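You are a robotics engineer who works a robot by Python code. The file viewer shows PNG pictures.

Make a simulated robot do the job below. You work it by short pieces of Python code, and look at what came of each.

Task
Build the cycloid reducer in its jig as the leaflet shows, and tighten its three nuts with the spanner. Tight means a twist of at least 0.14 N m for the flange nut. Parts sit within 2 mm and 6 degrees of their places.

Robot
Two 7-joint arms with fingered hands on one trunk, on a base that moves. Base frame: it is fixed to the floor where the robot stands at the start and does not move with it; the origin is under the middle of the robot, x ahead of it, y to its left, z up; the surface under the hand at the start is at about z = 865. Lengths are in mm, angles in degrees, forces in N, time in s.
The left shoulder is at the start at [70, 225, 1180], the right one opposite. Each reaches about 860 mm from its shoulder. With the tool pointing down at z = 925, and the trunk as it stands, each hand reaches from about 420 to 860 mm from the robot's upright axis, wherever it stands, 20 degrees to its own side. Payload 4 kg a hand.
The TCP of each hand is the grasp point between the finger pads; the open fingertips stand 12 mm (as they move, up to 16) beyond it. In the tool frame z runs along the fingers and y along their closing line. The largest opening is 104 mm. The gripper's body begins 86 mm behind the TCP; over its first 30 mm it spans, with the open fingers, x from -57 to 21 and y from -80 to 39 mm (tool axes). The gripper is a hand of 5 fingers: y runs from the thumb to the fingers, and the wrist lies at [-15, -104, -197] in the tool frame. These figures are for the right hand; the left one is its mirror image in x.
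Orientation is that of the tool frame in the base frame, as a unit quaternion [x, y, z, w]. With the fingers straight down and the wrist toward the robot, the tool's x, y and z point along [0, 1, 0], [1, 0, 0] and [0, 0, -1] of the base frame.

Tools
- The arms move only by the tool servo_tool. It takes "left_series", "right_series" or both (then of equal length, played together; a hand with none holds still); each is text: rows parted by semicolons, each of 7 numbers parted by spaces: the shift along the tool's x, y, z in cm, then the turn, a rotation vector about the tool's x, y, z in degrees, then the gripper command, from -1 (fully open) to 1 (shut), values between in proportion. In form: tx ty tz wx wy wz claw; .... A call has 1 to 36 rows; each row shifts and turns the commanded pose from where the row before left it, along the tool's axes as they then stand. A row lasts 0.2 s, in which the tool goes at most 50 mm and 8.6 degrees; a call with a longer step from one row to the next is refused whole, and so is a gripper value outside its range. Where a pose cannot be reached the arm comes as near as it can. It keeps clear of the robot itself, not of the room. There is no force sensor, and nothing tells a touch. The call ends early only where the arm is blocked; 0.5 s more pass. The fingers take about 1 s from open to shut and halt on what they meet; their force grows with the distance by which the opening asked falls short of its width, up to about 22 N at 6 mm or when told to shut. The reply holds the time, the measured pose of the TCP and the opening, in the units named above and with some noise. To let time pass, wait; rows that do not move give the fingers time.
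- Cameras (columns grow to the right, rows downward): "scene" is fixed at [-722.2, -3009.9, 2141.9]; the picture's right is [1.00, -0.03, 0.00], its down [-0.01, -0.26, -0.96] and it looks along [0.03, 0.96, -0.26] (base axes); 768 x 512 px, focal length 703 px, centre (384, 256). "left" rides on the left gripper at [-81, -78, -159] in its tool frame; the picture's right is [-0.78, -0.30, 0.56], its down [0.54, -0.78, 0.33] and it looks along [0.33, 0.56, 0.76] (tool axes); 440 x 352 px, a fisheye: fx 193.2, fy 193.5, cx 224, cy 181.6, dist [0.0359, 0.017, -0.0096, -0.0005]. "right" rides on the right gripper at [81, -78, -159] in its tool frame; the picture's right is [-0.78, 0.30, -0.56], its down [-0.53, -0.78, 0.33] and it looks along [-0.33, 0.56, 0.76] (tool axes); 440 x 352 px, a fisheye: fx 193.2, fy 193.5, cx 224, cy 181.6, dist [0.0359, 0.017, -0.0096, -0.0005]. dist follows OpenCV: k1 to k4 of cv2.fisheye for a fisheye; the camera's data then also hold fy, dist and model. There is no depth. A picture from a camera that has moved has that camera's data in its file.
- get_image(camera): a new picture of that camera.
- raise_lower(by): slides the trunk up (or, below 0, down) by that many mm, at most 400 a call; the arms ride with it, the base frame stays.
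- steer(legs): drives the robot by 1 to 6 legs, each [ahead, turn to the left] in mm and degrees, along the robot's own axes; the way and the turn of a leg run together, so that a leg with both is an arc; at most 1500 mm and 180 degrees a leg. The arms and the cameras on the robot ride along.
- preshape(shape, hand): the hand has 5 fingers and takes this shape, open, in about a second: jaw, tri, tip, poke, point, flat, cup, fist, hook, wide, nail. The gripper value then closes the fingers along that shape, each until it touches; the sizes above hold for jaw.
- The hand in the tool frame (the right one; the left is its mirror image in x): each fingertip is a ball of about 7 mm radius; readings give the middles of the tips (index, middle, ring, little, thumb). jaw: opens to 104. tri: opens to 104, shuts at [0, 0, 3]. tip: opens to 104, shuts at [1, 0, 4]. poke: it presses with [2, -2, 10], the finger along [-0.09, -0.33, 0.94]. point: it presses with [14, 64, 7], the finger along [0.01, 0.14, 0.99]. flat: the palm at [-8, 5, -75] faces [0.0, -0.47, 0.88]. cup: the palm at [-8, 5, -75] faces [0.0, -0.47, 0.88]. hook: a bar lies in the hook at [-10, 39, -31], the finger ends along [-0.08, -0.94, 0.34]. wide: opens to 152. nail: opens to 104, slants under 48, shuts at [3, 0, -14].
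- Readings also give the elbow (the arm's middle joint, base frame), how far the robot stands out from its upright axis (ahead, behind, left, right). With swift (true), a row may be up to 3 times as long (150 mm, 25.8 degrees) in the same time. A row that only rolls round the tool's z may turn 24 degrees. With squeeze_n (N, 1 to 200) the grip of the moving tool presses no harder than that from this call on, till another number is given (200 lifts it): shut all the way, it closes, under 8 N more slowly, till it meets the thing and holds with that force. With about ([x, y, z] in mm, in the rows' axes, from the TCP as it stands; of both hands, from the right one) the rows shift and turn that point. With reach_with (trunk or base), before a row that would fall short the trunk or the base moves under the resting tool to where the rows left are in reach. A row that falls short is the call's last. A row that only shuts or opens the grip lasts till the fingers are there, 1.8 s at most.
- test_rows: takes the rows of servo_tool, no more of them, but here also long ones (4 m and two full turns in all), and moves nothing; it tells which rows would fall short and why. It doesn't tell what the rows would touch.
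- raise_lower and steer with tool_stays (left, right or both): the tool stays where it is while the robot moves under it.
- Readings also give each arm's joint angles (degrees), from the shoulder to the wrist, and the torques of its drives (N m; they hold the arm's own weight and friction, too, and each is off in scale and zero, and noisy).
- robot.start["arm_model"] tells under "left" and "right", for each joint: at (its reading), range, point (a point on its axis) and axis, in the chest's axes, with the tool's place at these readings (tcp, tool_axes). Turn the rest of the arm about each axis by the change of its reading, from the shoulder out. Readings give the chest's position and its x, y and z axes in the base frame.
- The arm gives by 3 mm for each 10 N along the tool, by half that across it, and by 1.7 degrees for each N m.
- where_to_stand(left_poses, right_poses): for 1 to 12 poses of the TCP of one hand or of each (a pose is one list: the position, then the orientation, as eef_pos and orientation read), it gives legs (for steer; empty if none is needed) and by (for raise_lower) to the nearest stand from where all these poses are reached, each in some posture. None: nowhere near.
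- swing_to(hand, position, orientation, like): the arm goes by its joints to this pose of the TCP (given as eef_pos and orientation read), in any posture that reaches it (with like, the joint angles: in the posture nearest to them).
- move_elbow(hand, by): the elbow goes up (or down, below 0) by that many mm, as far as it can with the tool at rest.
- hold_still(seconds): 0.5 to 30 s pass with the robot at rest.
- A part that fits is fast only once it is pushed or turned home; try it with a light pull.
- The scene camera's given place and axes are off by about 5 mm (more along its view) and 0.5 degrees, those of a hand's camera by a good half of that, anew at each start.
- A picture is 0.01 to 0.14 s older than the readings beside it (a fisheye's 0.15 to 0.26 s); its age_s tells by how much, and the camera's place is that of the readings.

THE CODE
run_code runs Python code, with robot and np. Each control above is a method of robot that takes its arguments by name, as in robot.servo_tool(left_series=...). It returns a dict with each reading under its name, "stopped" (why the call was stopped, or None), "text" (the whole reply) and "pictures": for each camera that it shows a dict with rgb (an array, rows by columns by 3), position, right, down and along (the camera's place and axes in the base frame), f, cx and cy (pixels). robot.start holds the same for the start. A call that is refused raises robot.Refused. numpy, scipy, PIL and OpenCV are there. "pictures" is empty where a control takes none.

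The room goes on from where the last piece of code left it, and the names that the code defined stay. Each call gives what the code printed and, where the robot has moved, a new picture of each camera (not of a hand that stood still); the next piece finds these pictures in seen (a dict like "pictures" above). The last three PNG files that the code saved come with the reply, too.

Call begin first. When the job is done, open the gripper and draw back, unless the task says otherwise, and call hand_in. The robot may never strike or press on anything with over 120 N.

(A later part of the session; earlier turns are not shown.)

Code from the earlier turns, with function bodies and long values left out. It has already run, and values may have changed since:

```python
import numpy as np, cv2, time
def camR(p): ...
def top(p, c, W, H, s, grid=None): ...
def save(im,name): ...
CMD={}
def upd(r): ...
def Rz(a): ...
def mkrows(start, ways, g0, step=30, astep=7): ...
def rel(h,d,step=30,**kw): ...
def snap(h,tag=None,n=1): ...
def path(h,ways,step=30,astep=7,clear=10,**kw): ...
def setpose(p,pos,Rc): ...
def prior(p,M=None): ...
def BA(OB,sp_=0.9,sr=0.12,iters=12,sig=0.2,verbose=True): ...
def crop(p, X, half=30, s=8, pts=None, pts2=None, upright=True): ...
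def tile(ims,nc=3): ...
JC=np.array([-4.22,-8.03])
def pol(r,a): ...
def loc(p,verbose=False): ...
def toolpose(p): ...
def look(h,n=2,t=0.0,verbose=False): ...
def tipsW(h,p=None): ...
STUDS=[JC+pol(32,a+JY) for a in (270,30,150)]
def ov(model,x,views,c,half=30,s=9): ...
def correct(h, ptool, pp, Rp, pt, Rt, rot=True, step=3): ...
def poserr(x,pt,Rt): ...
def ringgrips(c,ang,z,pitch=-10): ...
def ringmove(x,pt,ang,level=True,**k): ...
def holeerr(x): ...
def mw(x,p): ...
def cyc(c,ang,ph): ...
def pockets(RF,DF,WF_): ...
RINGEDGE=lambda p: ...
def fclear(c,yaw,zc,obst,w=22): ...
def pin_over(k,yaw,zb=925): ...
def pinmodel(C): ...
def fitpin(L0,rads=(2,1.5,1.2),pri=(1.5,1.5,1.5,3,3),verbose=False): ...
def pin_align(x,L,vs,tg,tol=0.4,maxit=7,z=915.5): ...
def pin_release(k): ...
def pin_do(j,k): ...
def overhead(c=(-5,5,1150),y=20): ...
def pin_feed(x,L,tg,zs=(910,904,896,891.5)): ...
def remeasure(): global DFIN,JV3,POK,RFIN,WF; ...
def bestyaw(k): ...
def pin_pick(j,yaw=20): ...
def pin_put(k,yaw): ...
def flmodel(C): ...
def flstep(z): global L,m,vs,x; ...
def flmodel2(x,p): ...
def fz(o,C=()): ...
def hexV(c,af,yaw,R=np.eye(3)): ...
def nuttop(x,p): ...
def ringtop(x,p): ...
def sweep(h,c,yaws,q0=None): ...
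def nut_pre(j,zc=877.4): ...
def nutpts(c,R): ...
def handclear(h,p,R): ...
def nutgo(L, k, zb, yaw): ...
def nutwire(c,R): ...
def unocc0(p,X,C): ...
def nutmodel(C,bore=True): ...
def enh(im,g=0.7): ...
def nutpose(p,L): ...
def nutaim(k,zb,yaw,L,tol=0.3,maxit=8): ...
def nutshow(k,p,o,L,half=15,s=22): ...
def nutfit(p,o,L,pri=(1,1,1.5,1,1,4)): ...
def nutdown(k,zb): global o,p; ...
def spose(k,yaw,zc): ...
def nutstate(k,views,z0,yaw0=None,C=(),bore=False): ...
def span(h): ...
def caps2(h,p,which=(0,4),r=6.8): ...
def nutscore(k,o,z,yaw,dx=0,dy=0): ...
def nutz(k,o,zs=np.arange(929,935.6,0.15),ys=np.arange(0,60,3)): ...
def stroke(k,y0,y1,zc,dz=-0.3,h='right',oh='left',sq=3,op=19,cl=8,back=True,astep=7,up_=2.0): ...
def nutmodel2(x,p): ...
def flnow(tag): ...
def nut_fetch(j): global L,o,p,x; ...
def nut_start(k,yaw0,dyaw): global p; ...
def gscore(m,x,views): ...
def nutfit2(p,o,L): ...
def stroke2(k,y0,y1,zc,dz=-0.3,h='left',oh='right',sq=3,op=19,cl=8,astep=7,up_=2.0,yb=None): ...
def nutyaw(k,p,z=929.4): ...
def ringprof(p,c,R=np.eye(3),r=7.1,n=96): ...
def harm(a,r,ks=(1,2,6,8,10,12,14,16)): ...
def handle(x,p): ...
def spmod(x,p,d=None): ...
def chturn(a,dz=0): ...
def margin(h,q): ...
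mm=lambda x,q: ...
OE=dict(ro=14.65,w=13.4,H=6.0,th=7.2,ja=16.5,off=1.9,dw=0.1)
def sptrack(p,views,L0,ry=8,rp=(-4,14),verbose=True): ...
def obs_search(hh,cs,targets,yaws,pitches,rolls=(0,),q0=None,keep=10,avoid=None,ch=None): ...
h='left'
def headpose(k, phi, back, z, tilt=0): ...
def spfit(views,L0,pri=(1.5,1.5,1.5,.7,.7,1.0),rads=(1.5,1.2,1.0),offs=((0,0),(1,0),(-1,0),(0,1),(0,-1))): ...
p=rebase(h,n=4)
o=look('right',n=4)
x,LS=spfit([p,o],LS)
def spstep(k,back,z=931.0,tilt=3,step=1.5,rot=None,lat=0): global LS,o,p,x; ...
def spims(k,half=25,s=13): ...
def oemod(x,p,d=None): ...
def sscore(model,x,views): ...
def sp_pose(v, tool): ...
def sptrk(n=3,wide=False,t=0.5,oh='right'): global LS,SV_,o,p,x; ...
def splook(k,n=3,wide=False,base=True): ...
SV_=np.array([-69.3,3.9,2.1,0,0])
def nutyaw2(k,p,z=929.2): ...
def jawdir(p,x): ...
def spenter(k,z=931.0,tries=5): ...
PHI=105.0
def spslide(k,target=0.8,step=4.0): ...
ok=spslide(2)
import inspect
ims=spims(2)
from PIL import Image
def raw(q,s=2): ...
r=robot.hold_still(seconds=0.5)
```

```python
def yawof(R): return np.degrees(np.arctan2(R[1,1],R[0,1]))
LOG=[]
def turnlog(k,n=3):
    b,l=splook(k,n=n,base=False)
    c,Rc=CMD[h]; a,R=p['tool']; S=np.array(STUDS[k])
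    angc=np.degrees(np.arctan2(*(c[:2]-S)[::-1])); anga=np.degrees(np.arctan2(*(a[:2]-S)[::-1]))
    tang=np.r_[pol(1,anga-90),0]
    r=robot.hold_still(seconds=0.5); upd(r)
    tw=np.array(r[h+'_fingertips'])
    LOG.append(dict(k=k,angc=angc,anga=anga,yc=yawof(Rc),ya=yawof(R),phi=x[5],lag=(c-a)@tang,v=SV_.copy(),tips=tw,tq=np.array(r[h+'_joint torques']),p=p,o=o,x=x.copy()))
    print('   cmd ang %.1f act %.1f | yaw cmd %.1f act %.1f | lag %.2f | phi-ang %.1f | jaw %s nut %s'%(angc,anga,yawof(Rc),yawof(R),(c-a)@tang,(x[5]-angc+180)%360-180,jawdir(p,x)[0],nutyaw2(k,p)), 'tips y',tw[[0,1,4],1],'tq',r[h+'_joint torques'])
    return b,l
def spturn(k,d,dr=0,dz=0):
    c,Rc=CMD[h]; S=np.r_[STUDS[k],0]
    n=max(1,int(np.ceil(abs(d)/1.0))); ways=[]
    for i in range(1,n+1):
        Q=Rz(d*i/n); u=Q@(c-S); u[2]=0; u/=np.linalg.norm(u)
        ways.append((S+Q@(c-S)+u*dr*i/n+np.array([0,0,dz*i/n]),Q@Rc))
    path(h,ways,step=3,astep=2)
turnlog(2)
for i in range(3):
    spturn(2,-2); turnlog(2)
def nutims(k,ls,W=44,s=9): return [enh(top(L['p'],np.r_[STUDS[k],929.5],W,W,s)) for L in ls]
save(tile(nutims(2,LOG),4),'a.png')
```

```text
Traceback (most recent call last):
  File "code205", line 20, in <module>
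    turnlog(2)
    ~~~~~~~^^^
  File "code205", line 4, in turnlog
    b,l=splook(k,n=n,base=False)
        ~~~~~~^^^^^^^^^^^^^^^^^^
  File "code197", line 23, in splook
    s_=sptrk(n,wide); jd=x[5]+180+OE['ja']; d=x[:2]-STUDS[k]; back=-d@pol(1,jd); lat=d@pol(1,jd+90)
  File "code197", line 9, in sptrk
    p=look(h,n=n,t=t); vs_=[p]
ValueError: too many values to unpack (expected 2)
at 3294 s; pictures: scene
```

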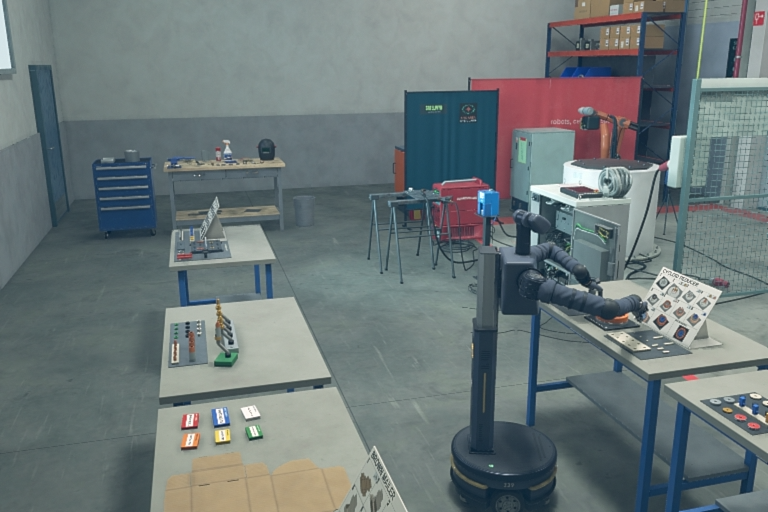

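```python
import dis, types, traceback
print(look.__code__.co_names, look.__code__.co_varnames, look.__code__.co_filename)
users={n:[k for k,v in list(globals().items()) if isinstance(v,types.FunctionType) and n in v.__code__.co_names] for n in ['raw','LOG','yawof','f','r','ims','time','nutims','turnlog','spturn']}
print(users)
try:
    look('left',n=1)
except Exception: traceback.print_exc()
dis.dis(look)
```

```text
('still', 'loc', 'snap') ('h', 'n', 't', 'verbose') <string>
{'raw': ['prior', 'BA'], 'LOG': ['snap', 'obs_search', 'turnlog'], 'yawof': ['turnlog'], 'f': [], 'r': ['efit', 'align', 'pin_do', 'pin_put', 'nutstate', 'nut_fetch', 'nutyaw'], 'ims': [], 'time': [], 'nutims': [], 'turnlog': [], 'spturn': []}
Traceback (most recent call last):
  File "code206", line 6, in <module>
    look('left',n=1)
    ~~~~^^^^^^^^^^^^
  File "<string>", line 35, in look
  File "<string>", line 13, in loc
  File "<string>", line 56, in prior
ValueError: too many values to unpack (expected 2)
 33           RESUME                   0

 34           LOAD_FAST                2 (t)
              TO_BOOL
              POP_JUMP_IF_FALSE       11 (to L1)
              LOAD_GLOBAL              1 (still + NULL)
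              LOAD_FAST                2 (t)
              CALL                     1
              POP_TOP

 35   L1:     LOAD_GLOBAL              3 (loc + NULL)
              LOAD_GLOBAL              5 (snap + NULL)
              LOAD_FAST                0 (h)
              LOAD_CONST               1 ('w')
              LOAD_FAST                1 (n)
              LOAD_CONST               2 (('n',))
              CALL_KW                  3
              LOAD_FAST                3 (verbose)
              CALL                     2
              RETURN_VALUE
at 3294 s; pictures: none, as the robot has not moved
```

```python
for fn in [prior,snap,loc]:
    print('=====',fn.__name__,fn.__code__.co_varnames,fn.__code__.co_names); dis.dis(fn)
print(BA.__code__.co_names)
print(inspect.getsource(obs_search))
print(type(p['raw']), p['raw'], p['cmd'], p['id'], p['tag'], p['locinfo'])
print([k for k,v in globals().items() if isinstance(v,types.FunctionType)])
```

```text
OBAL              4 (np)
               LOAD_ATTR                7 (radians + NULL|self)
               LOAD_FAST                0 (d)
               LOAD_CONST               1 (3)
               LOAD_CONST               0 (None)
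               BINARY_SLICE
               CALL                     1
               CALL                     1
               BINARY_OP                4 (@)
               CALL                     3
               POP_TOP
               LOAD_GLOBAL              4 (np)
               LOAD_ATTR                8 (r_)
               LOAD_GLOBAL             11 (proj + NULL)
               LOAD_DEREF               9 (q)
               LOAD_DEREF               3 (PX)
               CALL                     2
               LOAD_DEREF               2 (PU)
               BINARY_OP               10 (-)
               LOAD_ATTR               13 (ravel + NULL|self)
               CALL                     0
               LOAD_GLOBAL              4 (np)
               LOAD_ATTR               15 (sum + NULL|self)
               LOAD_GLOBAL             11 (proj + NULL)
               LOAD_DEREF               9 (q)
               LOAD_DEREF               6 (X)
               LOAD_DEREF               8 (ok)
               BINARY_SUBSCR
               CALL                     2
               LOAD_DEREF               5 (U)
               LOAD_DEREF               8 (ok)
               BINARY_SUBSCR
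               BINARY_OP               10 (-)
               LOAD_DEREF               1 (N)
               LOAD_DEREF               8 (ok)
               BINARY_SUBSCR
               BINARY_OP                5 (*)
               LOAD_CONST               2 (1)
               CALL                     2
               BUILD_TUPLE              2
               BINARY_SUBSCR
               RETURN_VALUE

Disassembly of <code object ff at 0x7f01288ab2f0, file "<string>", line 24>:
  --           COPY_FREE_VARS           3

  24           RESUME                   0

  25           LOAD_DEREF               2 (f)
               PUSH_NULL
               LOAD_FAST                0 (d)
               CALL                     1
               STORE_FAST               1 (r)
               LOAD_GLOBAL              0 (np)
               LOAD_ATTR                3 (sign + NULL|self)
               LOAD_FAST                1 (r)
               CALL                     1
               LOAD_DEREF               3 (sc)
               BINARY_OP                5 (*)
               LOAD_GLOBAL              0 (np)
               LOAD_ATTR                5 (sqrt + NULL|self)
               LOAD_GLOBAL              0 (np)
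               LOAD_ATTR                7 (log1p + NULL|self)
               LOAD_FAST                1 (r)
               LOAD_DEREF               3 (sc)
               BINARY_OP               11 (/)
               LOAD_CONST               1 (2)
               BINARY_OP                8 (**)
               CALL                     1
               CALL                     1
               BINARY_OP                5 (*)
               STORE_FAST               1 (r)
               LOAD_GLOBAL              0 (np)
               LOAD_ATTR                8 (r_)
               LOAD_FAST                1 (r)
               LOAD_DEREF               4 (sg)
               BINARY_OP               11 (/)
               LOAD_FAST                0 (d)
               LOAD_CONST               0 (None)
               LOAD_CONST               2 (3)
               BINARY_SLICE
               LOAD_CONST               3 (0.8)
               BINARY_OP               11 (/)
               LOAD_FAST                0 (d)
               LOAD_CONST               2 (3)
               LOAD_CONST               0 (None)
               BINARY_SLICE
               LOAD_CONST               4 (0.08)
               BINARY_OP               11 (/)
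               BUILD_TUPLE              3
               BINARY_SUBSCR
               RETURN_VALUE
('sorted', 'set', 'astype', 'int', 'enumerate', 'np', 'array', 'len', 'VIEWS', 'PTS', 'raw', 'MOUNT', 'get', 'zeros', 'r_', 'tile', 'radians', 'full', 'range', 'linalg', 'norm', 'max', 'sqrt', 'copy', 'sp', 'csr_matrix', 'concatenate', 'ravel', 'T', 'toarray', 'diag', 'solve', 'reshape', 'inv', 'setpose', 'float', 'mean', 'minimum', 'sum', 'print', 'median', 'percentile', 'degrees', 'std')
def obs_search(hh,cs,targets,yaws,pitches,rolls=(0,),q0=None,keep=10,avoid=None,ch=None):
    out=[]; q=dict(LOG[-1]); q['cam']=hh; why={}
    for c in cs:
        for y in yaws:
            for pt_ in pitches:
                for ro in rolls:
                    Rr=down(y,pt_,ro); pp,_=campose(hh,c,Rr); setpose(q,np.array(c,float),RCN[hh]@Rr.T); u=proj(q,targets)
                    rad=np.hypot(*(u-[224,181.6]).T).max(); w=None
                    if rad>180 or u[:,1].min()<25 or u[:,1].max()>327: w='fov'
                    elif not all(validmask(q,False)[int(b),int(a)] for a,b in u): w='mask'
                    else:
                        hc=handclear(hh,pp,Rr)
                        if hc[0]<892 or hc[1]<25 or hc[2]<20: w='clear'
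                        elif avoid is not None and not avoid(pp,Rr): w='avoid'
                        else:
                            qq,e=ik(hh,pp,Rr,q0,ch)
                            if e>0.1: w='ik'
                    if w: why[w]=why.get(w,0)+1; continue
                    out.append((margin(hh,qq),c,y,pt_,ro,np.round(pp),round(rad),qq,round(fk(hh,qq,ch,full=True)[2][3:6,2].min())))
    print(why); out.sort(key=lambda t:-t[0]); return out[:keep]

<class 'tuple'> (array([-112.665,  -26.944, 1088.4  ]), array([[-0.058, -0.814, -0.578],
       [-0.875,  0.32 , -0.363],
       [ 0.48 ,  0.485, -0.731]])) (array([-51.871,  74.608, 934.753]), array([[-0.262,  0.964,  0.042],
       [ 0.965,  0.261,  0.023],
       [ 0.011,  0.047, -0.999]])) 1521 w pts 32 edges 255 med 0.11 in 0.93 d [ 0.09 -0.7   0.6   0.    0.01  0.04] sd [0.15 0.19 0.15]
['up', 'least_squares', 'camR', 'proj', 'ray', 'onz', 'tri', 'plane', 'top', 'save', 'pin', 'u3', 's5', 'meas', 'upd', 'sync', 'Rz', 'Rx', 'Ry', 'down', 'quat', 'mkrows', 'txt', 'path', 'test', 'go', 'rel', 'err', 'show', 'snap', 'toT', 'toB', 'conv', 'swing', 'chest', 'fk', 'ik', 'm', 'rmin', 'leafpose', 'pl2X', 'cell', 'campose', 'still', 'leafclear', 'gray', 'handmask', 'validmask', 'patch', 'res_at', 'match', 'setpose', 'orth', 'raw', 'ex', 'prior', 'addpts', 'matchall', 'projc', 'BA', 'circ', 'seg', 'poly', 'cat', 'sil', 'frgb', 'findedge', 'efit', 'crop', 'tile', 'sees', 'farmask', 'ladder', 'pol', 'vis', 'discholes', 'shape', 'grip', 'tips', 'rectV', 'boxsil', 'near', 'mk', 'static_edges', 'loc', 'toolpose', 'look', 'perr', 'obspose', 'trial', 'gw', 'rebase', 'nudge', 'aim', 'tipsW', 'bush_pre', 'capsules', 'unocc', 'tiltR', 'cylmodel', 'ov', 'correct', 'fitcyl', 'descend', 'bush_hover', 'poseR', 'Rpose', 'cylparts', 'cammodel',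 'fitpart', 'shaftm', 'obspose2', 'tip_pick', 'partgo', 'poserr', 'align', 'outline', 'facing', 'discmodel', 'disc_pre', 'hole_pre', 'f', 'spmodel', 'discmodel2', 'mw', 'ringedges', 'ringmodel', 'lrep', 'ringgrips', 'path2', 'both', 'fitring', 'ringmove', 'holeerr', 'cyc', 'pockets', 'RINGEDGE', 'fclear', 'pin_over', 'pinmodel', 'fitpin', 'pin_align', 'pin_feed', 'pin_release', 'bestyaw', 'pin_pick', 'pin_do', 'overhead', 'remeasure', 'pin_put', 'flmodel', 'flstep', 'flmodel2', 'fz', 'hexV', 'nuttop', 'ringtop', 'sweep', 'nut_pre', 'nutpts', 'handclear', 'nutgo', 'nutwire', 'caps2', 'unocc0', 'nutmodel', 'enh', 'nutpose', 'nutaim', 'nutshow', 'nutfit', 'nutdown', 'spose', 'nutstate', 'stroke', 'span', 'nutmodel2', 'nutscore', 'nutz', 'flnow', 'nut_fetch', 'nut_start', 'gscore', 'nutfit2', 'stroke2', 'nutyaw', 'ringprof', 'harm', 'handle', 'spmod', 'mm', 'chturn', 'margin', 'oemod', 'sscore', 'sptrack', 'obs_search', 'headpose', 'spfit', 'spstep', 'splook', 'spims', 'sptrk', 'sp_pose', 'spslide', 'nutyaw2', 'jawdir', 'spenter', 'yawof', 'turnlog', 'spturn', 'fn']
at 3294 s; pictures: none, as the robot has not moved
```

```python
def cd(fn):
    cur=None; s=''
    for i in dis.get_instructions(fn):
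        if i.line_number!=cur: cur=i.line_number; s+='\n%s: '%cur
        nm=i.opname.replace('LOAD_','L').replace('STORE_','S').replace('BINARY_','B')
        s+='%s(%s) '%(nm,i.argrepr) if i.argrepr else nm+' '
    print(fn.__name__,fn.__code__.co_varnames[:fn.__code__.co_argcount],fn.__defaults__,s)
cd(prior); cd(snap); cd(setpose); cd(toolpose)
cur=[i.line_number for i in dis.get_instructions(BA) if i.argval=='raw']; print(cur)
print(' '.join('%s(%s)'%(i.opname,i.argrepr) for i in dis.get_instructions(BA) if i.line_number in cur))
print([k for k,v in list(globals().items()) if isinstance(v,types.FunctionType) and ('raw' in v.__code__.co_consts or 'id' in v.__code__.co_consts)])
```

```text
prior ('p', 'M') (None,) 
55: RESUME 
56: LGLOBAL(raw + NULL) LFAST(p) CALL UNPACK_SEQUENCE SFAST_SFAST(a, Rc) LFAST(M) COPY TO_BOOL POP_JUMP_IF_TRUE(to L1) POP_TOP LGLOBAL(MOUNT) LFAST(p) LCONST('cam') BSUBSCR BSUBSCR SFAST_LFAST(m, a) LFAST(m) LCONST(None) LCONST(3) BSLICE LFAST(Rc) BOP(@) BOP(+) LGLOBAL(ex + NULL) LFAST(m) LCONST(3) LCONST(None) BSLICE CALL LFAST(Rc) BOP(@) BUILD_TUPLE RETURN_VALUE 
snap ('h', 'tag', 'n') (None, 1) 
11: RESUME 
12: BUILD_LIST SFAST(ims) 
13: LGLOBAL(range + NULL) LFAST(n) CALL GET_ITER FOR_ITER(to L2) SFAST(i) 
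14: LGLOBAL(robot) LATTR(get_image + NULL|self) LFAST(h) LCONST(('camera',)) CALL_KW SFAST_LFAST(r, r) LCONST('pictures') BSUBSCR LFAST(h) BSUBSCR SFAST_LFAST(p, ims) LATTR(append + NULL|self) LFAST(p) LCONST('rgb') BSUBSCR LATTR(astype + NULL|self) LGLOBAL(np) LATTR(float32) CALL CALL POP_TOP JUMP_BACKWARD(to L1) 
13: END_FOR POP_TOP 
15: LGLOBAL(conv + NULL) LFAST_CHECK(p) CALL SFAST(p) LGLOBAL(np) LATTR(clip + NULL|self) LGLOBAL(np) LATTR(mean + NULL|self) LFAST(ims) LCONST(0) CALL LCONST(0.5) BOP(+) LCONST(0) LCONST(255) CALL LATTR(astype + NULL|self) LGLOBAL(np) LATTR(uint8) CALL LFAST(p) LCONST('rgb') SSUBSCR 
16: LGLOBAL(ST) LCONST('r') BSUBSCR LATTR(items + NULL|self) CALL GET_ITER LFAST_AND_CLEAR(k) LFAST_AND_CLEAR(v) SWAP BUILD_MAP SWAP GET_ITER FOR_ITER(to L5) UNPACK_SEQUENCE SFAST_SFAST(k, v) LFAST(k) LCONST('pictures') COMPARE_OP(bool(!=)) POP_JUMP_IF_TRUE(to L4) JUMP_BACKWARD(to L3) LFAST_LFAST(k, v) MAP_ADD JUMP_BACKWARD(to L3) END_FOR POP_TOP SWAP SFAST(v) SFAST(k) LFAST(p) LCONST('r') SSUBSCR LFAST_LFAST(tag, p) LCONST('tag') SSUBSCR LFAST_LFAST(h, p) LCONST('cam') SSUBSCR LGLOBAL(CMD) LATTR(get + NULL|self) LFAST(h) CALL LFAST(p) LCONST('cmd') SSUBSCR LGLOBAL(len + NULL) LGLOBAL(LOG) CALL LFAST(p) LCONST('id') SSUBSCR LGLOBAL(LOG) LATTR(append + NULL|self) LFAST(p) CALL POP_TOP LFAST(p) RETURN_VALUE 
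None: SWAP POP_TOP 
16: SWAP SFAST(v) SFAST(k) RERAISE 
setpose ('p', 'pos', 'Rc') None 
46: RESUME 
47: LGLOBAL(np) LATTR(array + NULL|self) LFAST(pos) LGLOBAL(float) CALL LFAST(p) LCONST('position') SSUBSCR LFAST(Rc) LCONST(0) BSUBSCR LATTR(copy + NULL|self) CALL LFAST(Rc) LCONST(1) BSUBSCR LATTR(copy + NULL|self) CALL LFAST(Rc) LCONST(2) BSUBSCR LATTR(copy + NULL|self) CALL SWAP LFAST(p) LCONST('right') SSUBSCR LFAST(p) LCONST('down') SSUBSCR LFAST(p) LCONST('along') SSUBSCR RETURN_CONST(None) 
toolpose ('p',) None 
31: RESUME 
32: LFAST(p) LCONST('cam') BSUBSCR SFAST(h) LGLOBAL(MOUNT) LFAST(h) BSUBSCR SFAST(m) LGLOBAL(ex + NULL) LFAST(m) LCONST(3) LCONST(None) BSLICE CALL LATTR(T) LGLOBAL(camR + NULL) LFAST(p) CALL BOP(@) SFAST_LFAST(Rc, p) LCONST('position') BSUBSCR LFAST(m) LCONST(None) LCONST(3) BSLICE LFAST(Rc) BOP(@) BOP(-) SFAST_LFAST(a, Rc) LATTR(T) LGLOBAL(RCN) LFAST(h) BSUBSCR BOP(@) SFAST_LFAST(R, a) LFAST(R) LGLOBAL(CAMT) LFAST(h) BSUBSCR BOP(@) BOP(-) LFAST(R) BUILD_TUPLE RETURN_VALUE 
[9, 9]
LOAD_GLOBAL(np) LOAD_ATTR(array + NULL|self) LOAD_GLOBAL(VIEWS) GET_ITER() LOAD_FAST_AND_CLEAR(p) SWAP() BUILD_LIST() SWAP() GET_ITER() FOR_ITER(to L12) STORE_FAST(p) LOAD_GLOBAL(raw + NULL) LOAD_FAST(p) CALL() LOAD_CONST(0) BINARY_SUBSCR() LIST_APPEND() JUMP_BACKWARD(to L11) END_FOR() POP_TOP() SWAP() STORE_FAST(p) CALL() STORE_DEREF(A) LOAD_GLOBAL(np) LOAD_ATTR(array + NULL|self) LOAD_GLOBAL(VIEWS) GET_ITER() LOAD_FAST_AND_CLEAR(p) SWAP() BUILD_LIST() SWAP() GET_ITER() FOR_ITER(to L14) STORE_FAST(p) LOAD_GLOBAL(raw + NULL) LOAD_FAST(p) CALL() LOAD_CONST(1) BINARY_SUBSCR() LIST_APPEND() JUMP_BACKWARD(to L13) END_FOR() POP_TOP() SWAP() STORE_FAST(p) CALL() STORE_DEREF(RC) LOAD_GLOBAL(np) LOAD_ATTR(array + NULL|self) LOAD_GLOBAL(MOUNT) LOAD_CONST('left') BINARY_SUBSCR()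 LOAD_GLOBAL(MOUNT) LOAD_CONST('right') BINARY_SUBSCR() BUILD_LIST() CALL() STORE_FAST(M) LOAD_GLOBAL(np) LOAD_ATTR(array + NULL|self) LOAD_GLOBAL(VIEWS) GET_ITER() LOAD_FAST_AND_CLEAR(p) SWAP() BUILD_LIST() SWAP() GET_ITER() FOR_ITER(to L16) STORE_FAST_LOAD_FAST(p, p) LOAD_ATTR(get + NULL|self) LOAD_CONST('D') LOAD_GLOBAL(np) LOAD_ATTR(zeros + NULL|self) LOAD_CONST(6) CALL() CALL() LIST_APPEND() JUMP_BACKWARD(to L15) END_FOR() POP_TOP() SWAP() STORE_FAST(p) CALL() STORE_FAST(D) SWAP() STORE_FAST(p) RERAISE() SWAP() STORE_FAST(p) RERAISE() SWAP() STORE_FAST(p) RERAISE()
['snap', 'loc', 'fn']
at 3294 s; pictures: none, as the robot has not moved
```

```python
def raw(p):
    if 'raw' not in p: p['raw']=(np.array(p['position'],float).copy(),camR(p).copy())
    return p['raw']
print(prior(p)[0]-p['position'], p['locinfo'])
LOG=[p]
TL=[]
def turnlog(k,n=3):
    b,l=splook(k,n=n,base=False)
    c,Rc=CMD[h]; a,R=p['tool']; S=np.array(STUDS[k])
    angc=np.degrees(np.arctan2(*(c[:2]-S)[::-1])); anga=np.degrees(np.arctan2(*(a[:2]-S)[::-1]))
    tang=np.r_[pol(1,anga-90),0]
    r=p['r']
    tw=np.array(r[h+'_fingertips'])
    TL.append(dict(k=k,angc=angc,anga=anga,yc=yawof(Rc),ya=yawof(R),phi=x[5],lag=(c-a)@tang,v=SV_.copy(),tips=tw,tq=np.array(r[h+'_joint torques']),p=p,o=o,x=x.copy()))
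    print('   cmd ang %.1f act %.1f | yaw cmd %.1f act %.1f | lag %.2f | phi-ang %.1f | jaw %s nut %s'%(angc,anga,yawof(Rc),yawof(R),(c-a)@tang,(x[5]-angc+180)%360-180,jawdir(p,x)[0],nutyaw2(k,p)), 'tips y',tw[[0,1,4],1],'tq',r[h+'_joint torques'])
    return b,l
def nutims(k,ls,W=44,s=9): return [enh(top(L['p'],np.r_[STUDS[k],929.5],W,W,s)) for L in ls]
def bigim(q,s=2): return np.array(Image.fromarray(np.clip(q['rgb'],0,255).astype(np.uint8)).resize((440*s,352*s),Image.LANCZOS))
turnlog(2); print(p['locinfo'],o['locinfo'])
save(tile(nutims(2,TL),4),'a.png')
```

```text
[-0.094  0.697 -0.599] pts 32 edges 255 med 0.11 in 0.93 d [ 0.09 -0.7   0.6   0.    0.01  0.04] sd [0.15 0.19 0.15]
back 1.4 lat -0.01 z 930.9 tilt [ 2.5 -0.3] phi 104.9 v [-68.3   1.3   3.   -0.9  -0.3] s 11.0 span 24.4
   cmd ang 106.7 act 106.6 | yaw cmd 15.1 act 15.2 | lag -0.12 | phi-ang -1.9 | jaw 4.2 nut (58.4, 2.4) tips y [ 10.3  11.7 -14.1] tq [13.99, 1.99, 3.77, 1.42, -0.65, 0.12, 0.04]
pts 30 edges 226 med 0.12 in 0.93 d [ 0.11 -0.62  0.57  0.    0.    0.04] sd [0.16 0.19 0.18] pts 34 edges 209 med 0.20 in 0.87 d [ 0.14  0.12  0.66 -0.05 -0.06  0.02] sd [0.08 0.11 0.12]
at 3295 s; pictures: scene, a.png
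```

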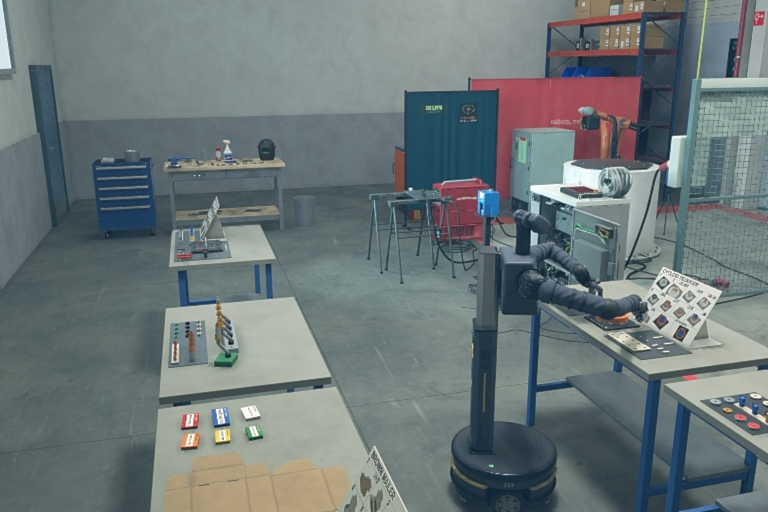

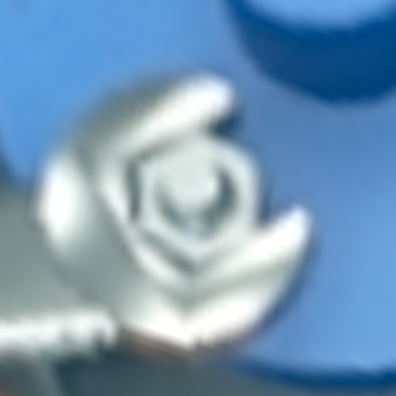

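```python
for i in range(3):
    spturn(2,-2); turnlog(2)
save(tile(nutims(2,TL),4),'a.png')
```

```text
back 1.4 lat -0.32 z 931.0 tilt [ 3.3 -1.2] phi 102.6 v [-68.2   0.8   3.6  -1.9  -0.4] s 12.0 span 25.0
   cmd ang 104.7 act 104.7 | yaw cmd 13.1 act 13.3 | lag -0.03 | phi-ang -2.1 | jaw 56.1 nut (56.4, 2.4) tips y [ 10.9  11.7 -14.1] tq [13.75, 2.45, 3.62, 1.86, -0.71, 0.12, 0.07]
back 1.6 lat -0.31 z 931.1 tilt [ 3.1 -1.4] phi 101.3 v [-68.6   1.6   3.4  -2.   -0.2] s 11.5 span 25.9
   cmd ang 102.7 act 103.3 | yaw cmd 11.1 act 11.3 | lag 0.63 | phi-ang -1.4 | jaw 53.0 nut (0.3, 2.3) tips y [ 11.6  11.7 -14.3] tq [13.3, 2.64, 3.65, 1.69, -0.68, -0.07, 0.0]
back 1.5 lat -0.13 z 931.0 tilt [ 2.4 -1. ] phi 99.8 v [-68.2   1.5   2.6  -1.4   0.1] s 11.3 span 24.4
   cmd ang 100.7 act 101.3 | yaw cmd 9.1 act 9.5 | lag 0.65 | phi-ang -0.9 | jaw 57.6 nut (58.4, 2.5) tips y [ 10.4  11.7 -14. ] tq [13.4, 2.62, 3.89, 1.28, -0.78, 0.25, 0.09]
at 3298 s; pictures: scene, left, a.png
```

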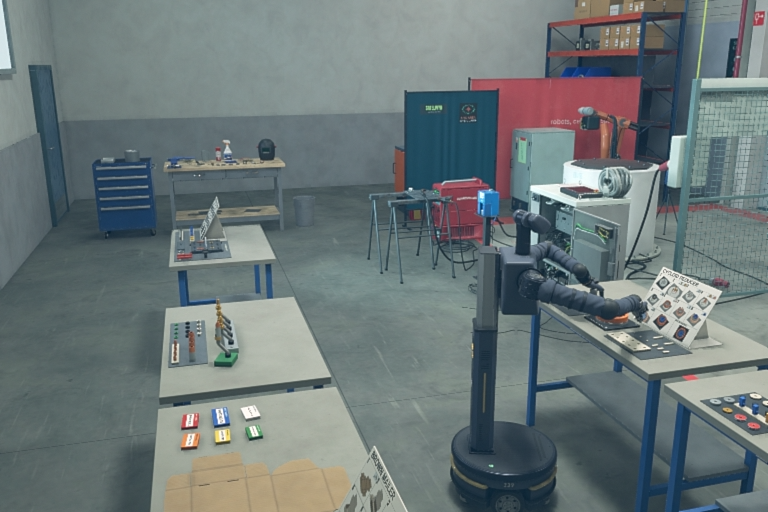

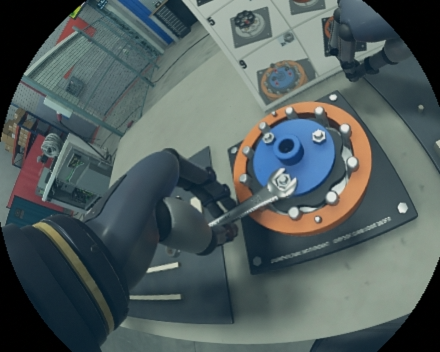

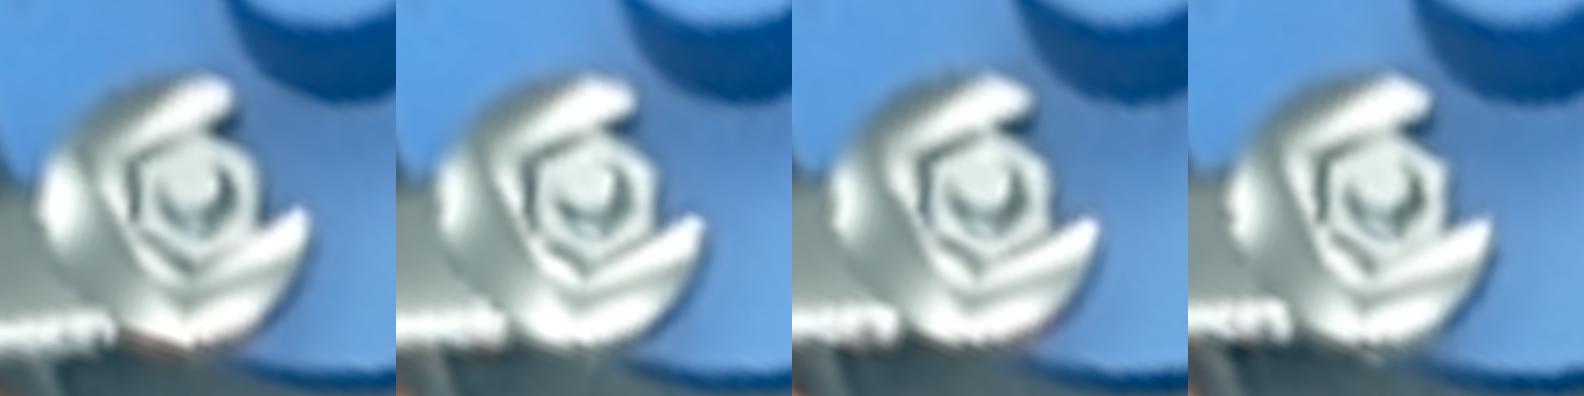

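```python
for i in range(3):
    spturn(2,-2); turnlog(2)
    if TL[-1]['phi']-TL[-1]['angc']>2.5: break
save(tile(nutims(2,TL),4),'a.png')
```

```text
back 1.7 lat -0.32 z 931.2 tilt [ 2.2 -1. ] phi 97.3 v [-68.8   1.4   2.3  -1.2   0.2] s 10.8 span 24.8
   cmd ang 98.7 act 98.9 | yaw cmd 7.1 act 7.0 | lag 0.14 | phi-ang -1.4 | jaw 48.7 nut (0.4, 2.3) tips y [ 10.4  11.7 -14.4] tq [12.85, 2.75, 3.64, 1.48, -0.71, 0.03, 0.03]
back 1.4 lat -0.37 z 931.3 tilt [ 2.1 -1.1] phi 95.8 v [-68.5   2.    2.6  -1.3   0.1] s 10.6 span 25.2
   cmd ang 96.7 act 97.5 | yaw cmd 5.1 act 5.1 | lag 0.94 | phi-ang -0.9 | jaw 47.2 nut (56.8, 2.3) tips y [ 10.9  11.4 -14.3] tq [13.7, 3.13, 3.86, 1.52, -0.73, 0.19, 0.0]
back 1.4 lat -0.43 z 931.3 tilt [ 1.4 -0.9] phi 93.4 v [-68.1   1.    1.7  -1.    0.3] s 10.4 span 24.9
   cmd ang 94.7 act 94.9 | yaw cmd 3.1 act 3.3 | lag 0.20 | phi-ang -1.4 | jaw 43.1 nut (0.0, 2.3) tips y [ 10.9  11.4 -14. ] tq [13.06, 1.74, 3.82, 1.68, -0.7, 0.58, 0.1]
at 3302 s; pictures: scene, left, a.png
```

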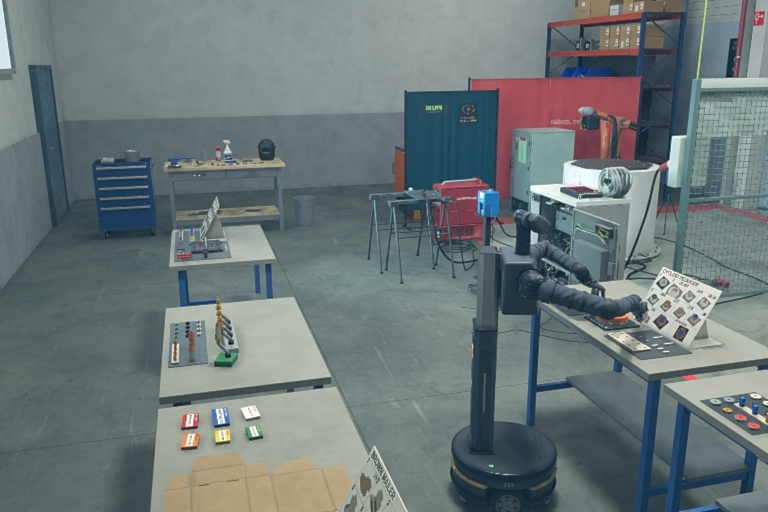

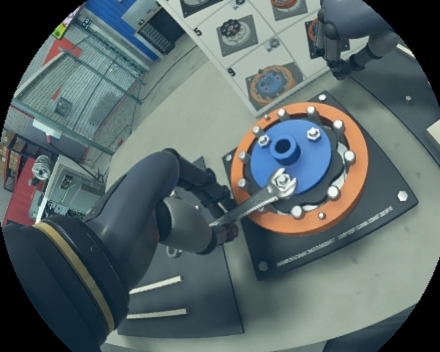

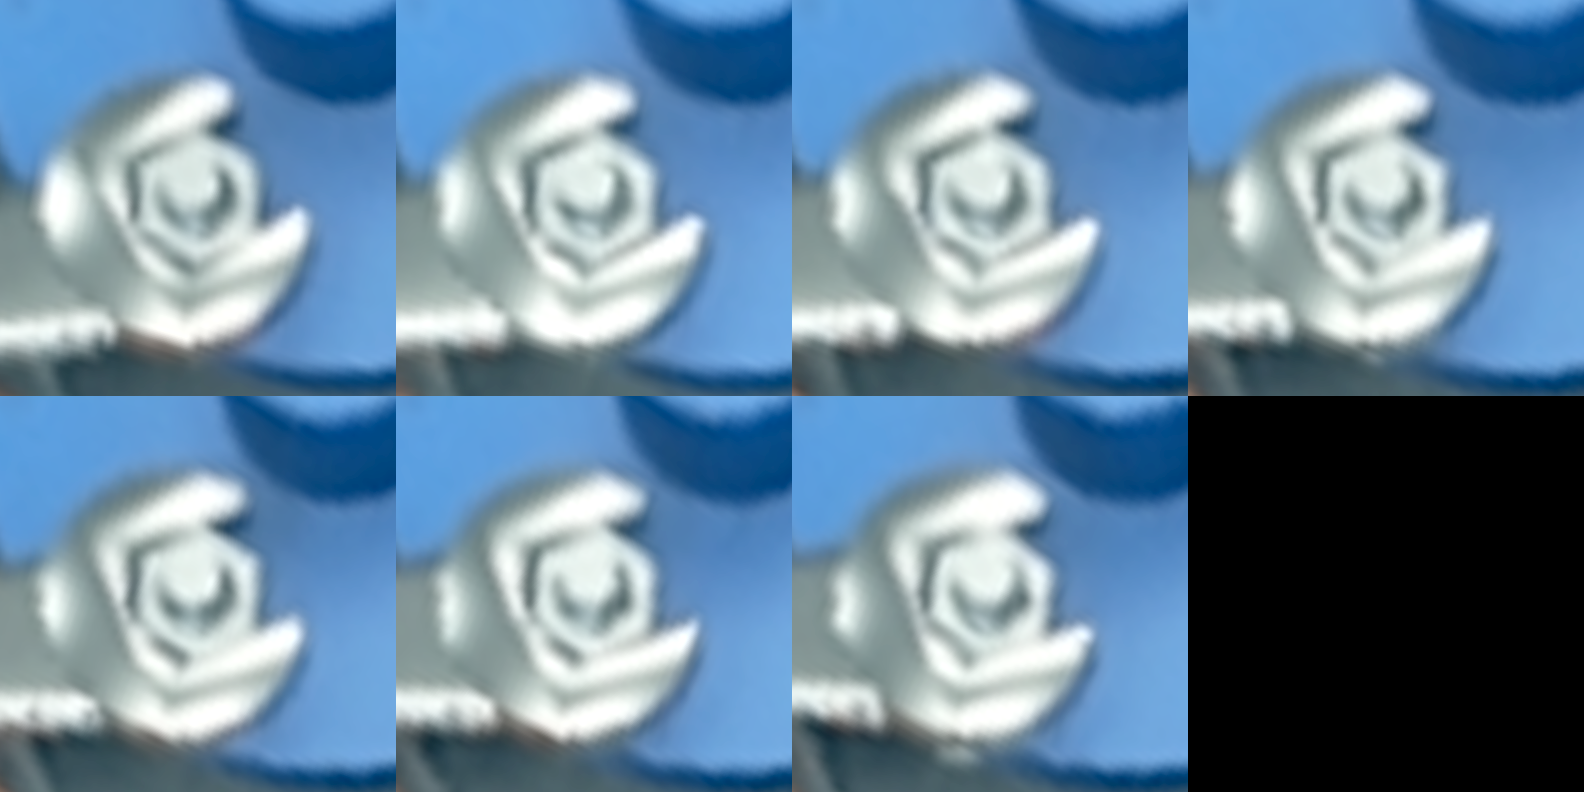

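```python
for i in range(4):
    spturn(2,-2); turnlog(2)
    if TL[-1]['phi']-TL[-1]['angc']>2.5: break
save(tile(nutims(2,TL[-6:],W=36,s=14),3),'a.png')
```

```text
back 1.4 lat -0.27 z 931.2 tilt [ 1.2 -1. ] phi 91.2 v [-68.3   1.2   1.5  -1.    0.3] s 10.5 span 24.9
   cmd ang 92.7 act 92.6 | yaw cmd 1.1 act 1.0 | lag -0.18 | phi-ang -1.5 | jaw 39.3 nut (54.0, 2.2) tips y [ 10.9  11.4 -14. ] tq [12.92, 2.95, 3.78, 1.17, -0.77, 0.3, 0.09]
back 1.5 lat -0.20 z 931.1 tilt [ 1.5 -0.9] phi 89.3 v [-68.2   1.2   2.   -0.9   0.1] s 10.5 span 24.9
   cmd ang 90.7 act 90.8 | yaw cmd -0.9 act -0.8 | lag 0.05 | phi-ang -1.4 | jaw 37.5 nut (52.5, 2.5) tips y [ 10.9  11.4 -14. ] tq [13.35, 2.6, 3.7, 1.32, -0.72, 0.39, 0.13]
back 1.6 lat -0.56 z 931.4 tilt [ 1.6 -1.5] phi 88.0 v [-68.    1.4   2.1  -1.4   0.7] s 10.5 span 24.9
   cmd ang 88.7 act 89.2 | yaw cmd -2.9 act -2.8 | lag 0.60 | phi-ang -0.8 | jaw 36.5 nut (52.7, 1.9) tips y [ 10.9  11.4 -14. ] tq [13.07, 1.62, 4.03, 1.68, -0.7, 0.68, 0.11]
back 1.6 lat -0.52 z 931.4 tilt [ 1.6 -1.6] phi 85.5 v [-68.1   0.5   2.2  -1.5   0.9] s 10.2 span 24.6
   cmd ang 86.7 act 86.6 | yaw cmd -4.9 act -4.7 | lag -0.22 | phi-ang -1.2 | jaw 40.1 nut (49.5, 2.2) tips y [ 10.9  11.4 -13.7] tq [13.22, 2.76, 4.16, 1.52, -0.7, 0.55, 0.05]
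at 3307 s; pictures: scene, left, a.png
```

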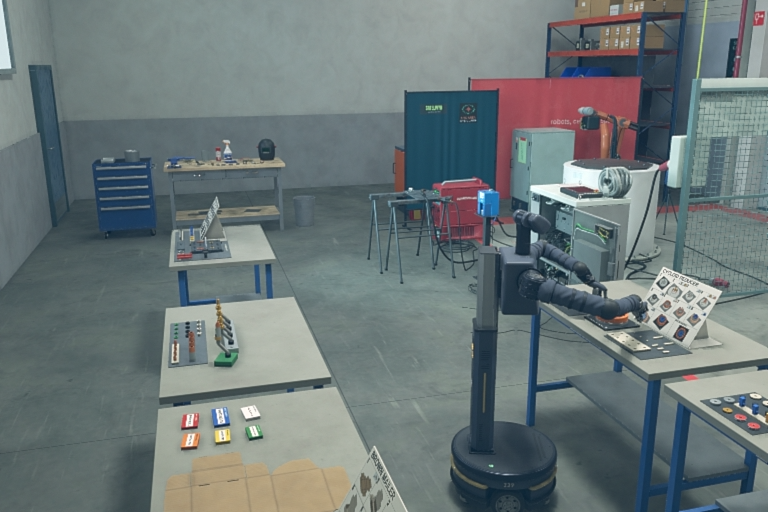

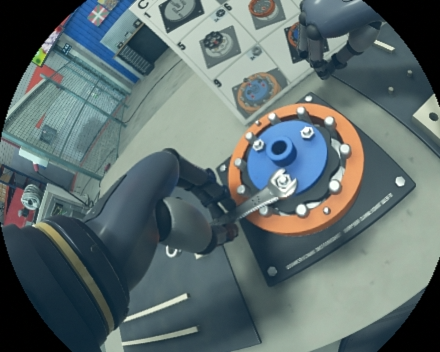

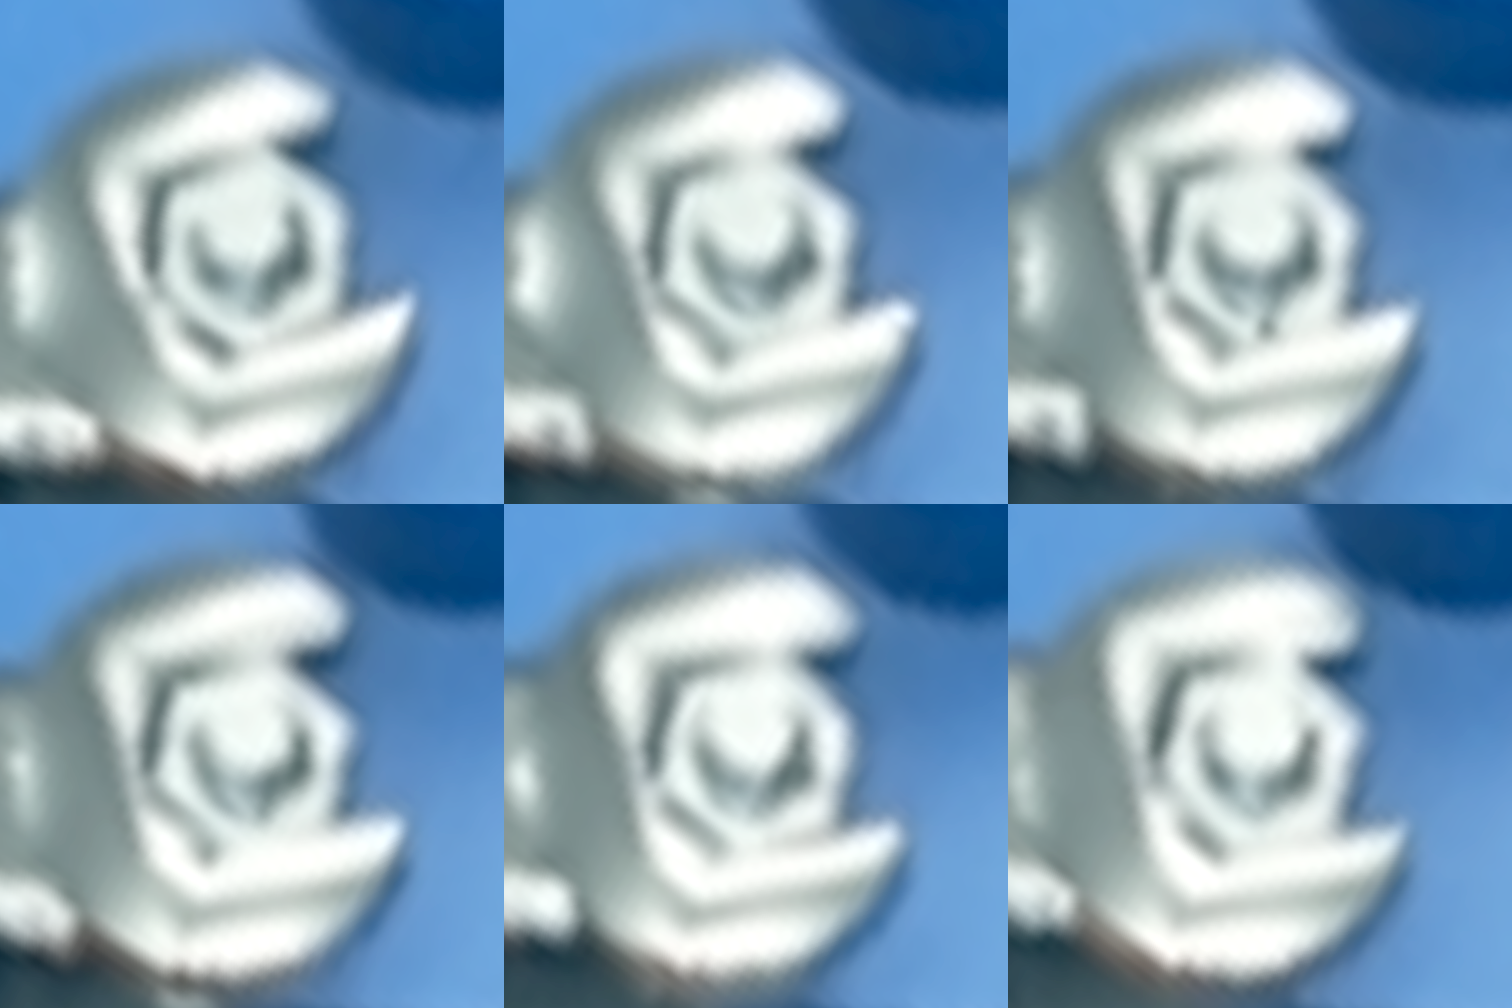

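```python
PINXY=np.array([np.array(JC[:2])+pol(60,18+36*i) for i in range(10)])
def pinclear():
    T=tipsW(h,p)[[0,1,4]] if False else (p['tool'][0]+np.array(p['r'][h+'_fingertips'])[[0,1,4]]@p['tool'][1].T)
    d=np.linalg.norm(T[:,None,:2]-PINXY[None],axis=2).min(1)
    return np.round(d,1),np.round(T[:,2],1)
print(pinclear())
for i in range(4):
    spturn(2,-2.5,dz=0.4); turnlog(2); print('   ',pinclear())
    if TL[-1]['phi']-TL[-1]['angc']>1.5: break
save(tile(nutims(2,TL[-6:],W=36,s=14),3),'a.png')
```

```text
(array([21.5, 34.8, 39.1]), array([931.2, 930.8, 929.8]))
back 1.6 lat -0.09 z 931.1 tilt [ 1.7 -1.7] phi 82.8 v [-68.1   1.4   2.4  -1.5   0. ] s 9.4 span 24.8
   cmd ang 84.2 act 84.3 | yaw cmd -7.4 act -7.3 | lag 0.13 | phi-ang -1.4 | jaw 36.6 nut (44.8, 2.3) tips y [ 10.9  11.4 -13.9] tq [13.05, 1.97, 4.36, 1.73, -0.72, 0.62, 0.03]
    (array([19.7, 33.3, 38. ]), array([931. , 930.6, 929.4]))
back 1.5 lat -0.54 z 931.6 tilt [ 1.  -2.4] phi 80.2 v [-68.4   0.7   1.8  -2.2   0.3] s 9.9 span 24.8
   cmd ang 81.7 act 81.8 | yaw cmd -9.9 act -9.7 | lag 0.04 | phi-ang -1.6 | jaw 29.7 nut (44.4, 2.3) tips y [ 10.9  11.4 -13.9] tq [12.75, 3.05, 4.11, 1.16, -0.72, 0.43, 0.02]
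    (array([17.7, 31.9, 38.4]), array([930.9, 930.5, 929.2]))
back 1.6 lat -0.48 z 931.4 tilt [ 2.  -2.4] phi 78.4 v [-68.    1.8   3.2  -2.    0.3] s 9.1 span 24.5
   cmd ang 79.2 act 80.0 | yaw cmd -12.4 act -12.4 | lag 0.96 | phi-ang -0.8 | jaw 29.1 nut (42.3, 2.4) tips y [ 10.4  11.  -14.1] tq [13.22, 2.58, 4.27, 1.34, -0.7, 0.87, 0.11]
    (array([16. , 30.6, 39.6]), array([932.3, 931.4, 931.6]))
back 2.6 lat 2.70 z 929.0 tilt [ 4. -3.] phi 77.5 v [-66.1   3.2   5.7  -2.1   0.4] s 8.4 span 24.5
   cmd ang 76.7 act 76.7 | yaw cmd -14.9 act -14.6 | lag -0.03 | phi-ang 0.8 | jaw 39.2 nut (33.0, 2.2) tips y [ 10.4  11.  -14.1] tq [13.72, 2.06, 4.45, 1.65, -0.58, 0.64, 0.03]
    (array([13.6, 29.1, 37.4]), array([932.3, 931.4, 931.7]))
at 3312 s; pictures: scene, left, a.png
```

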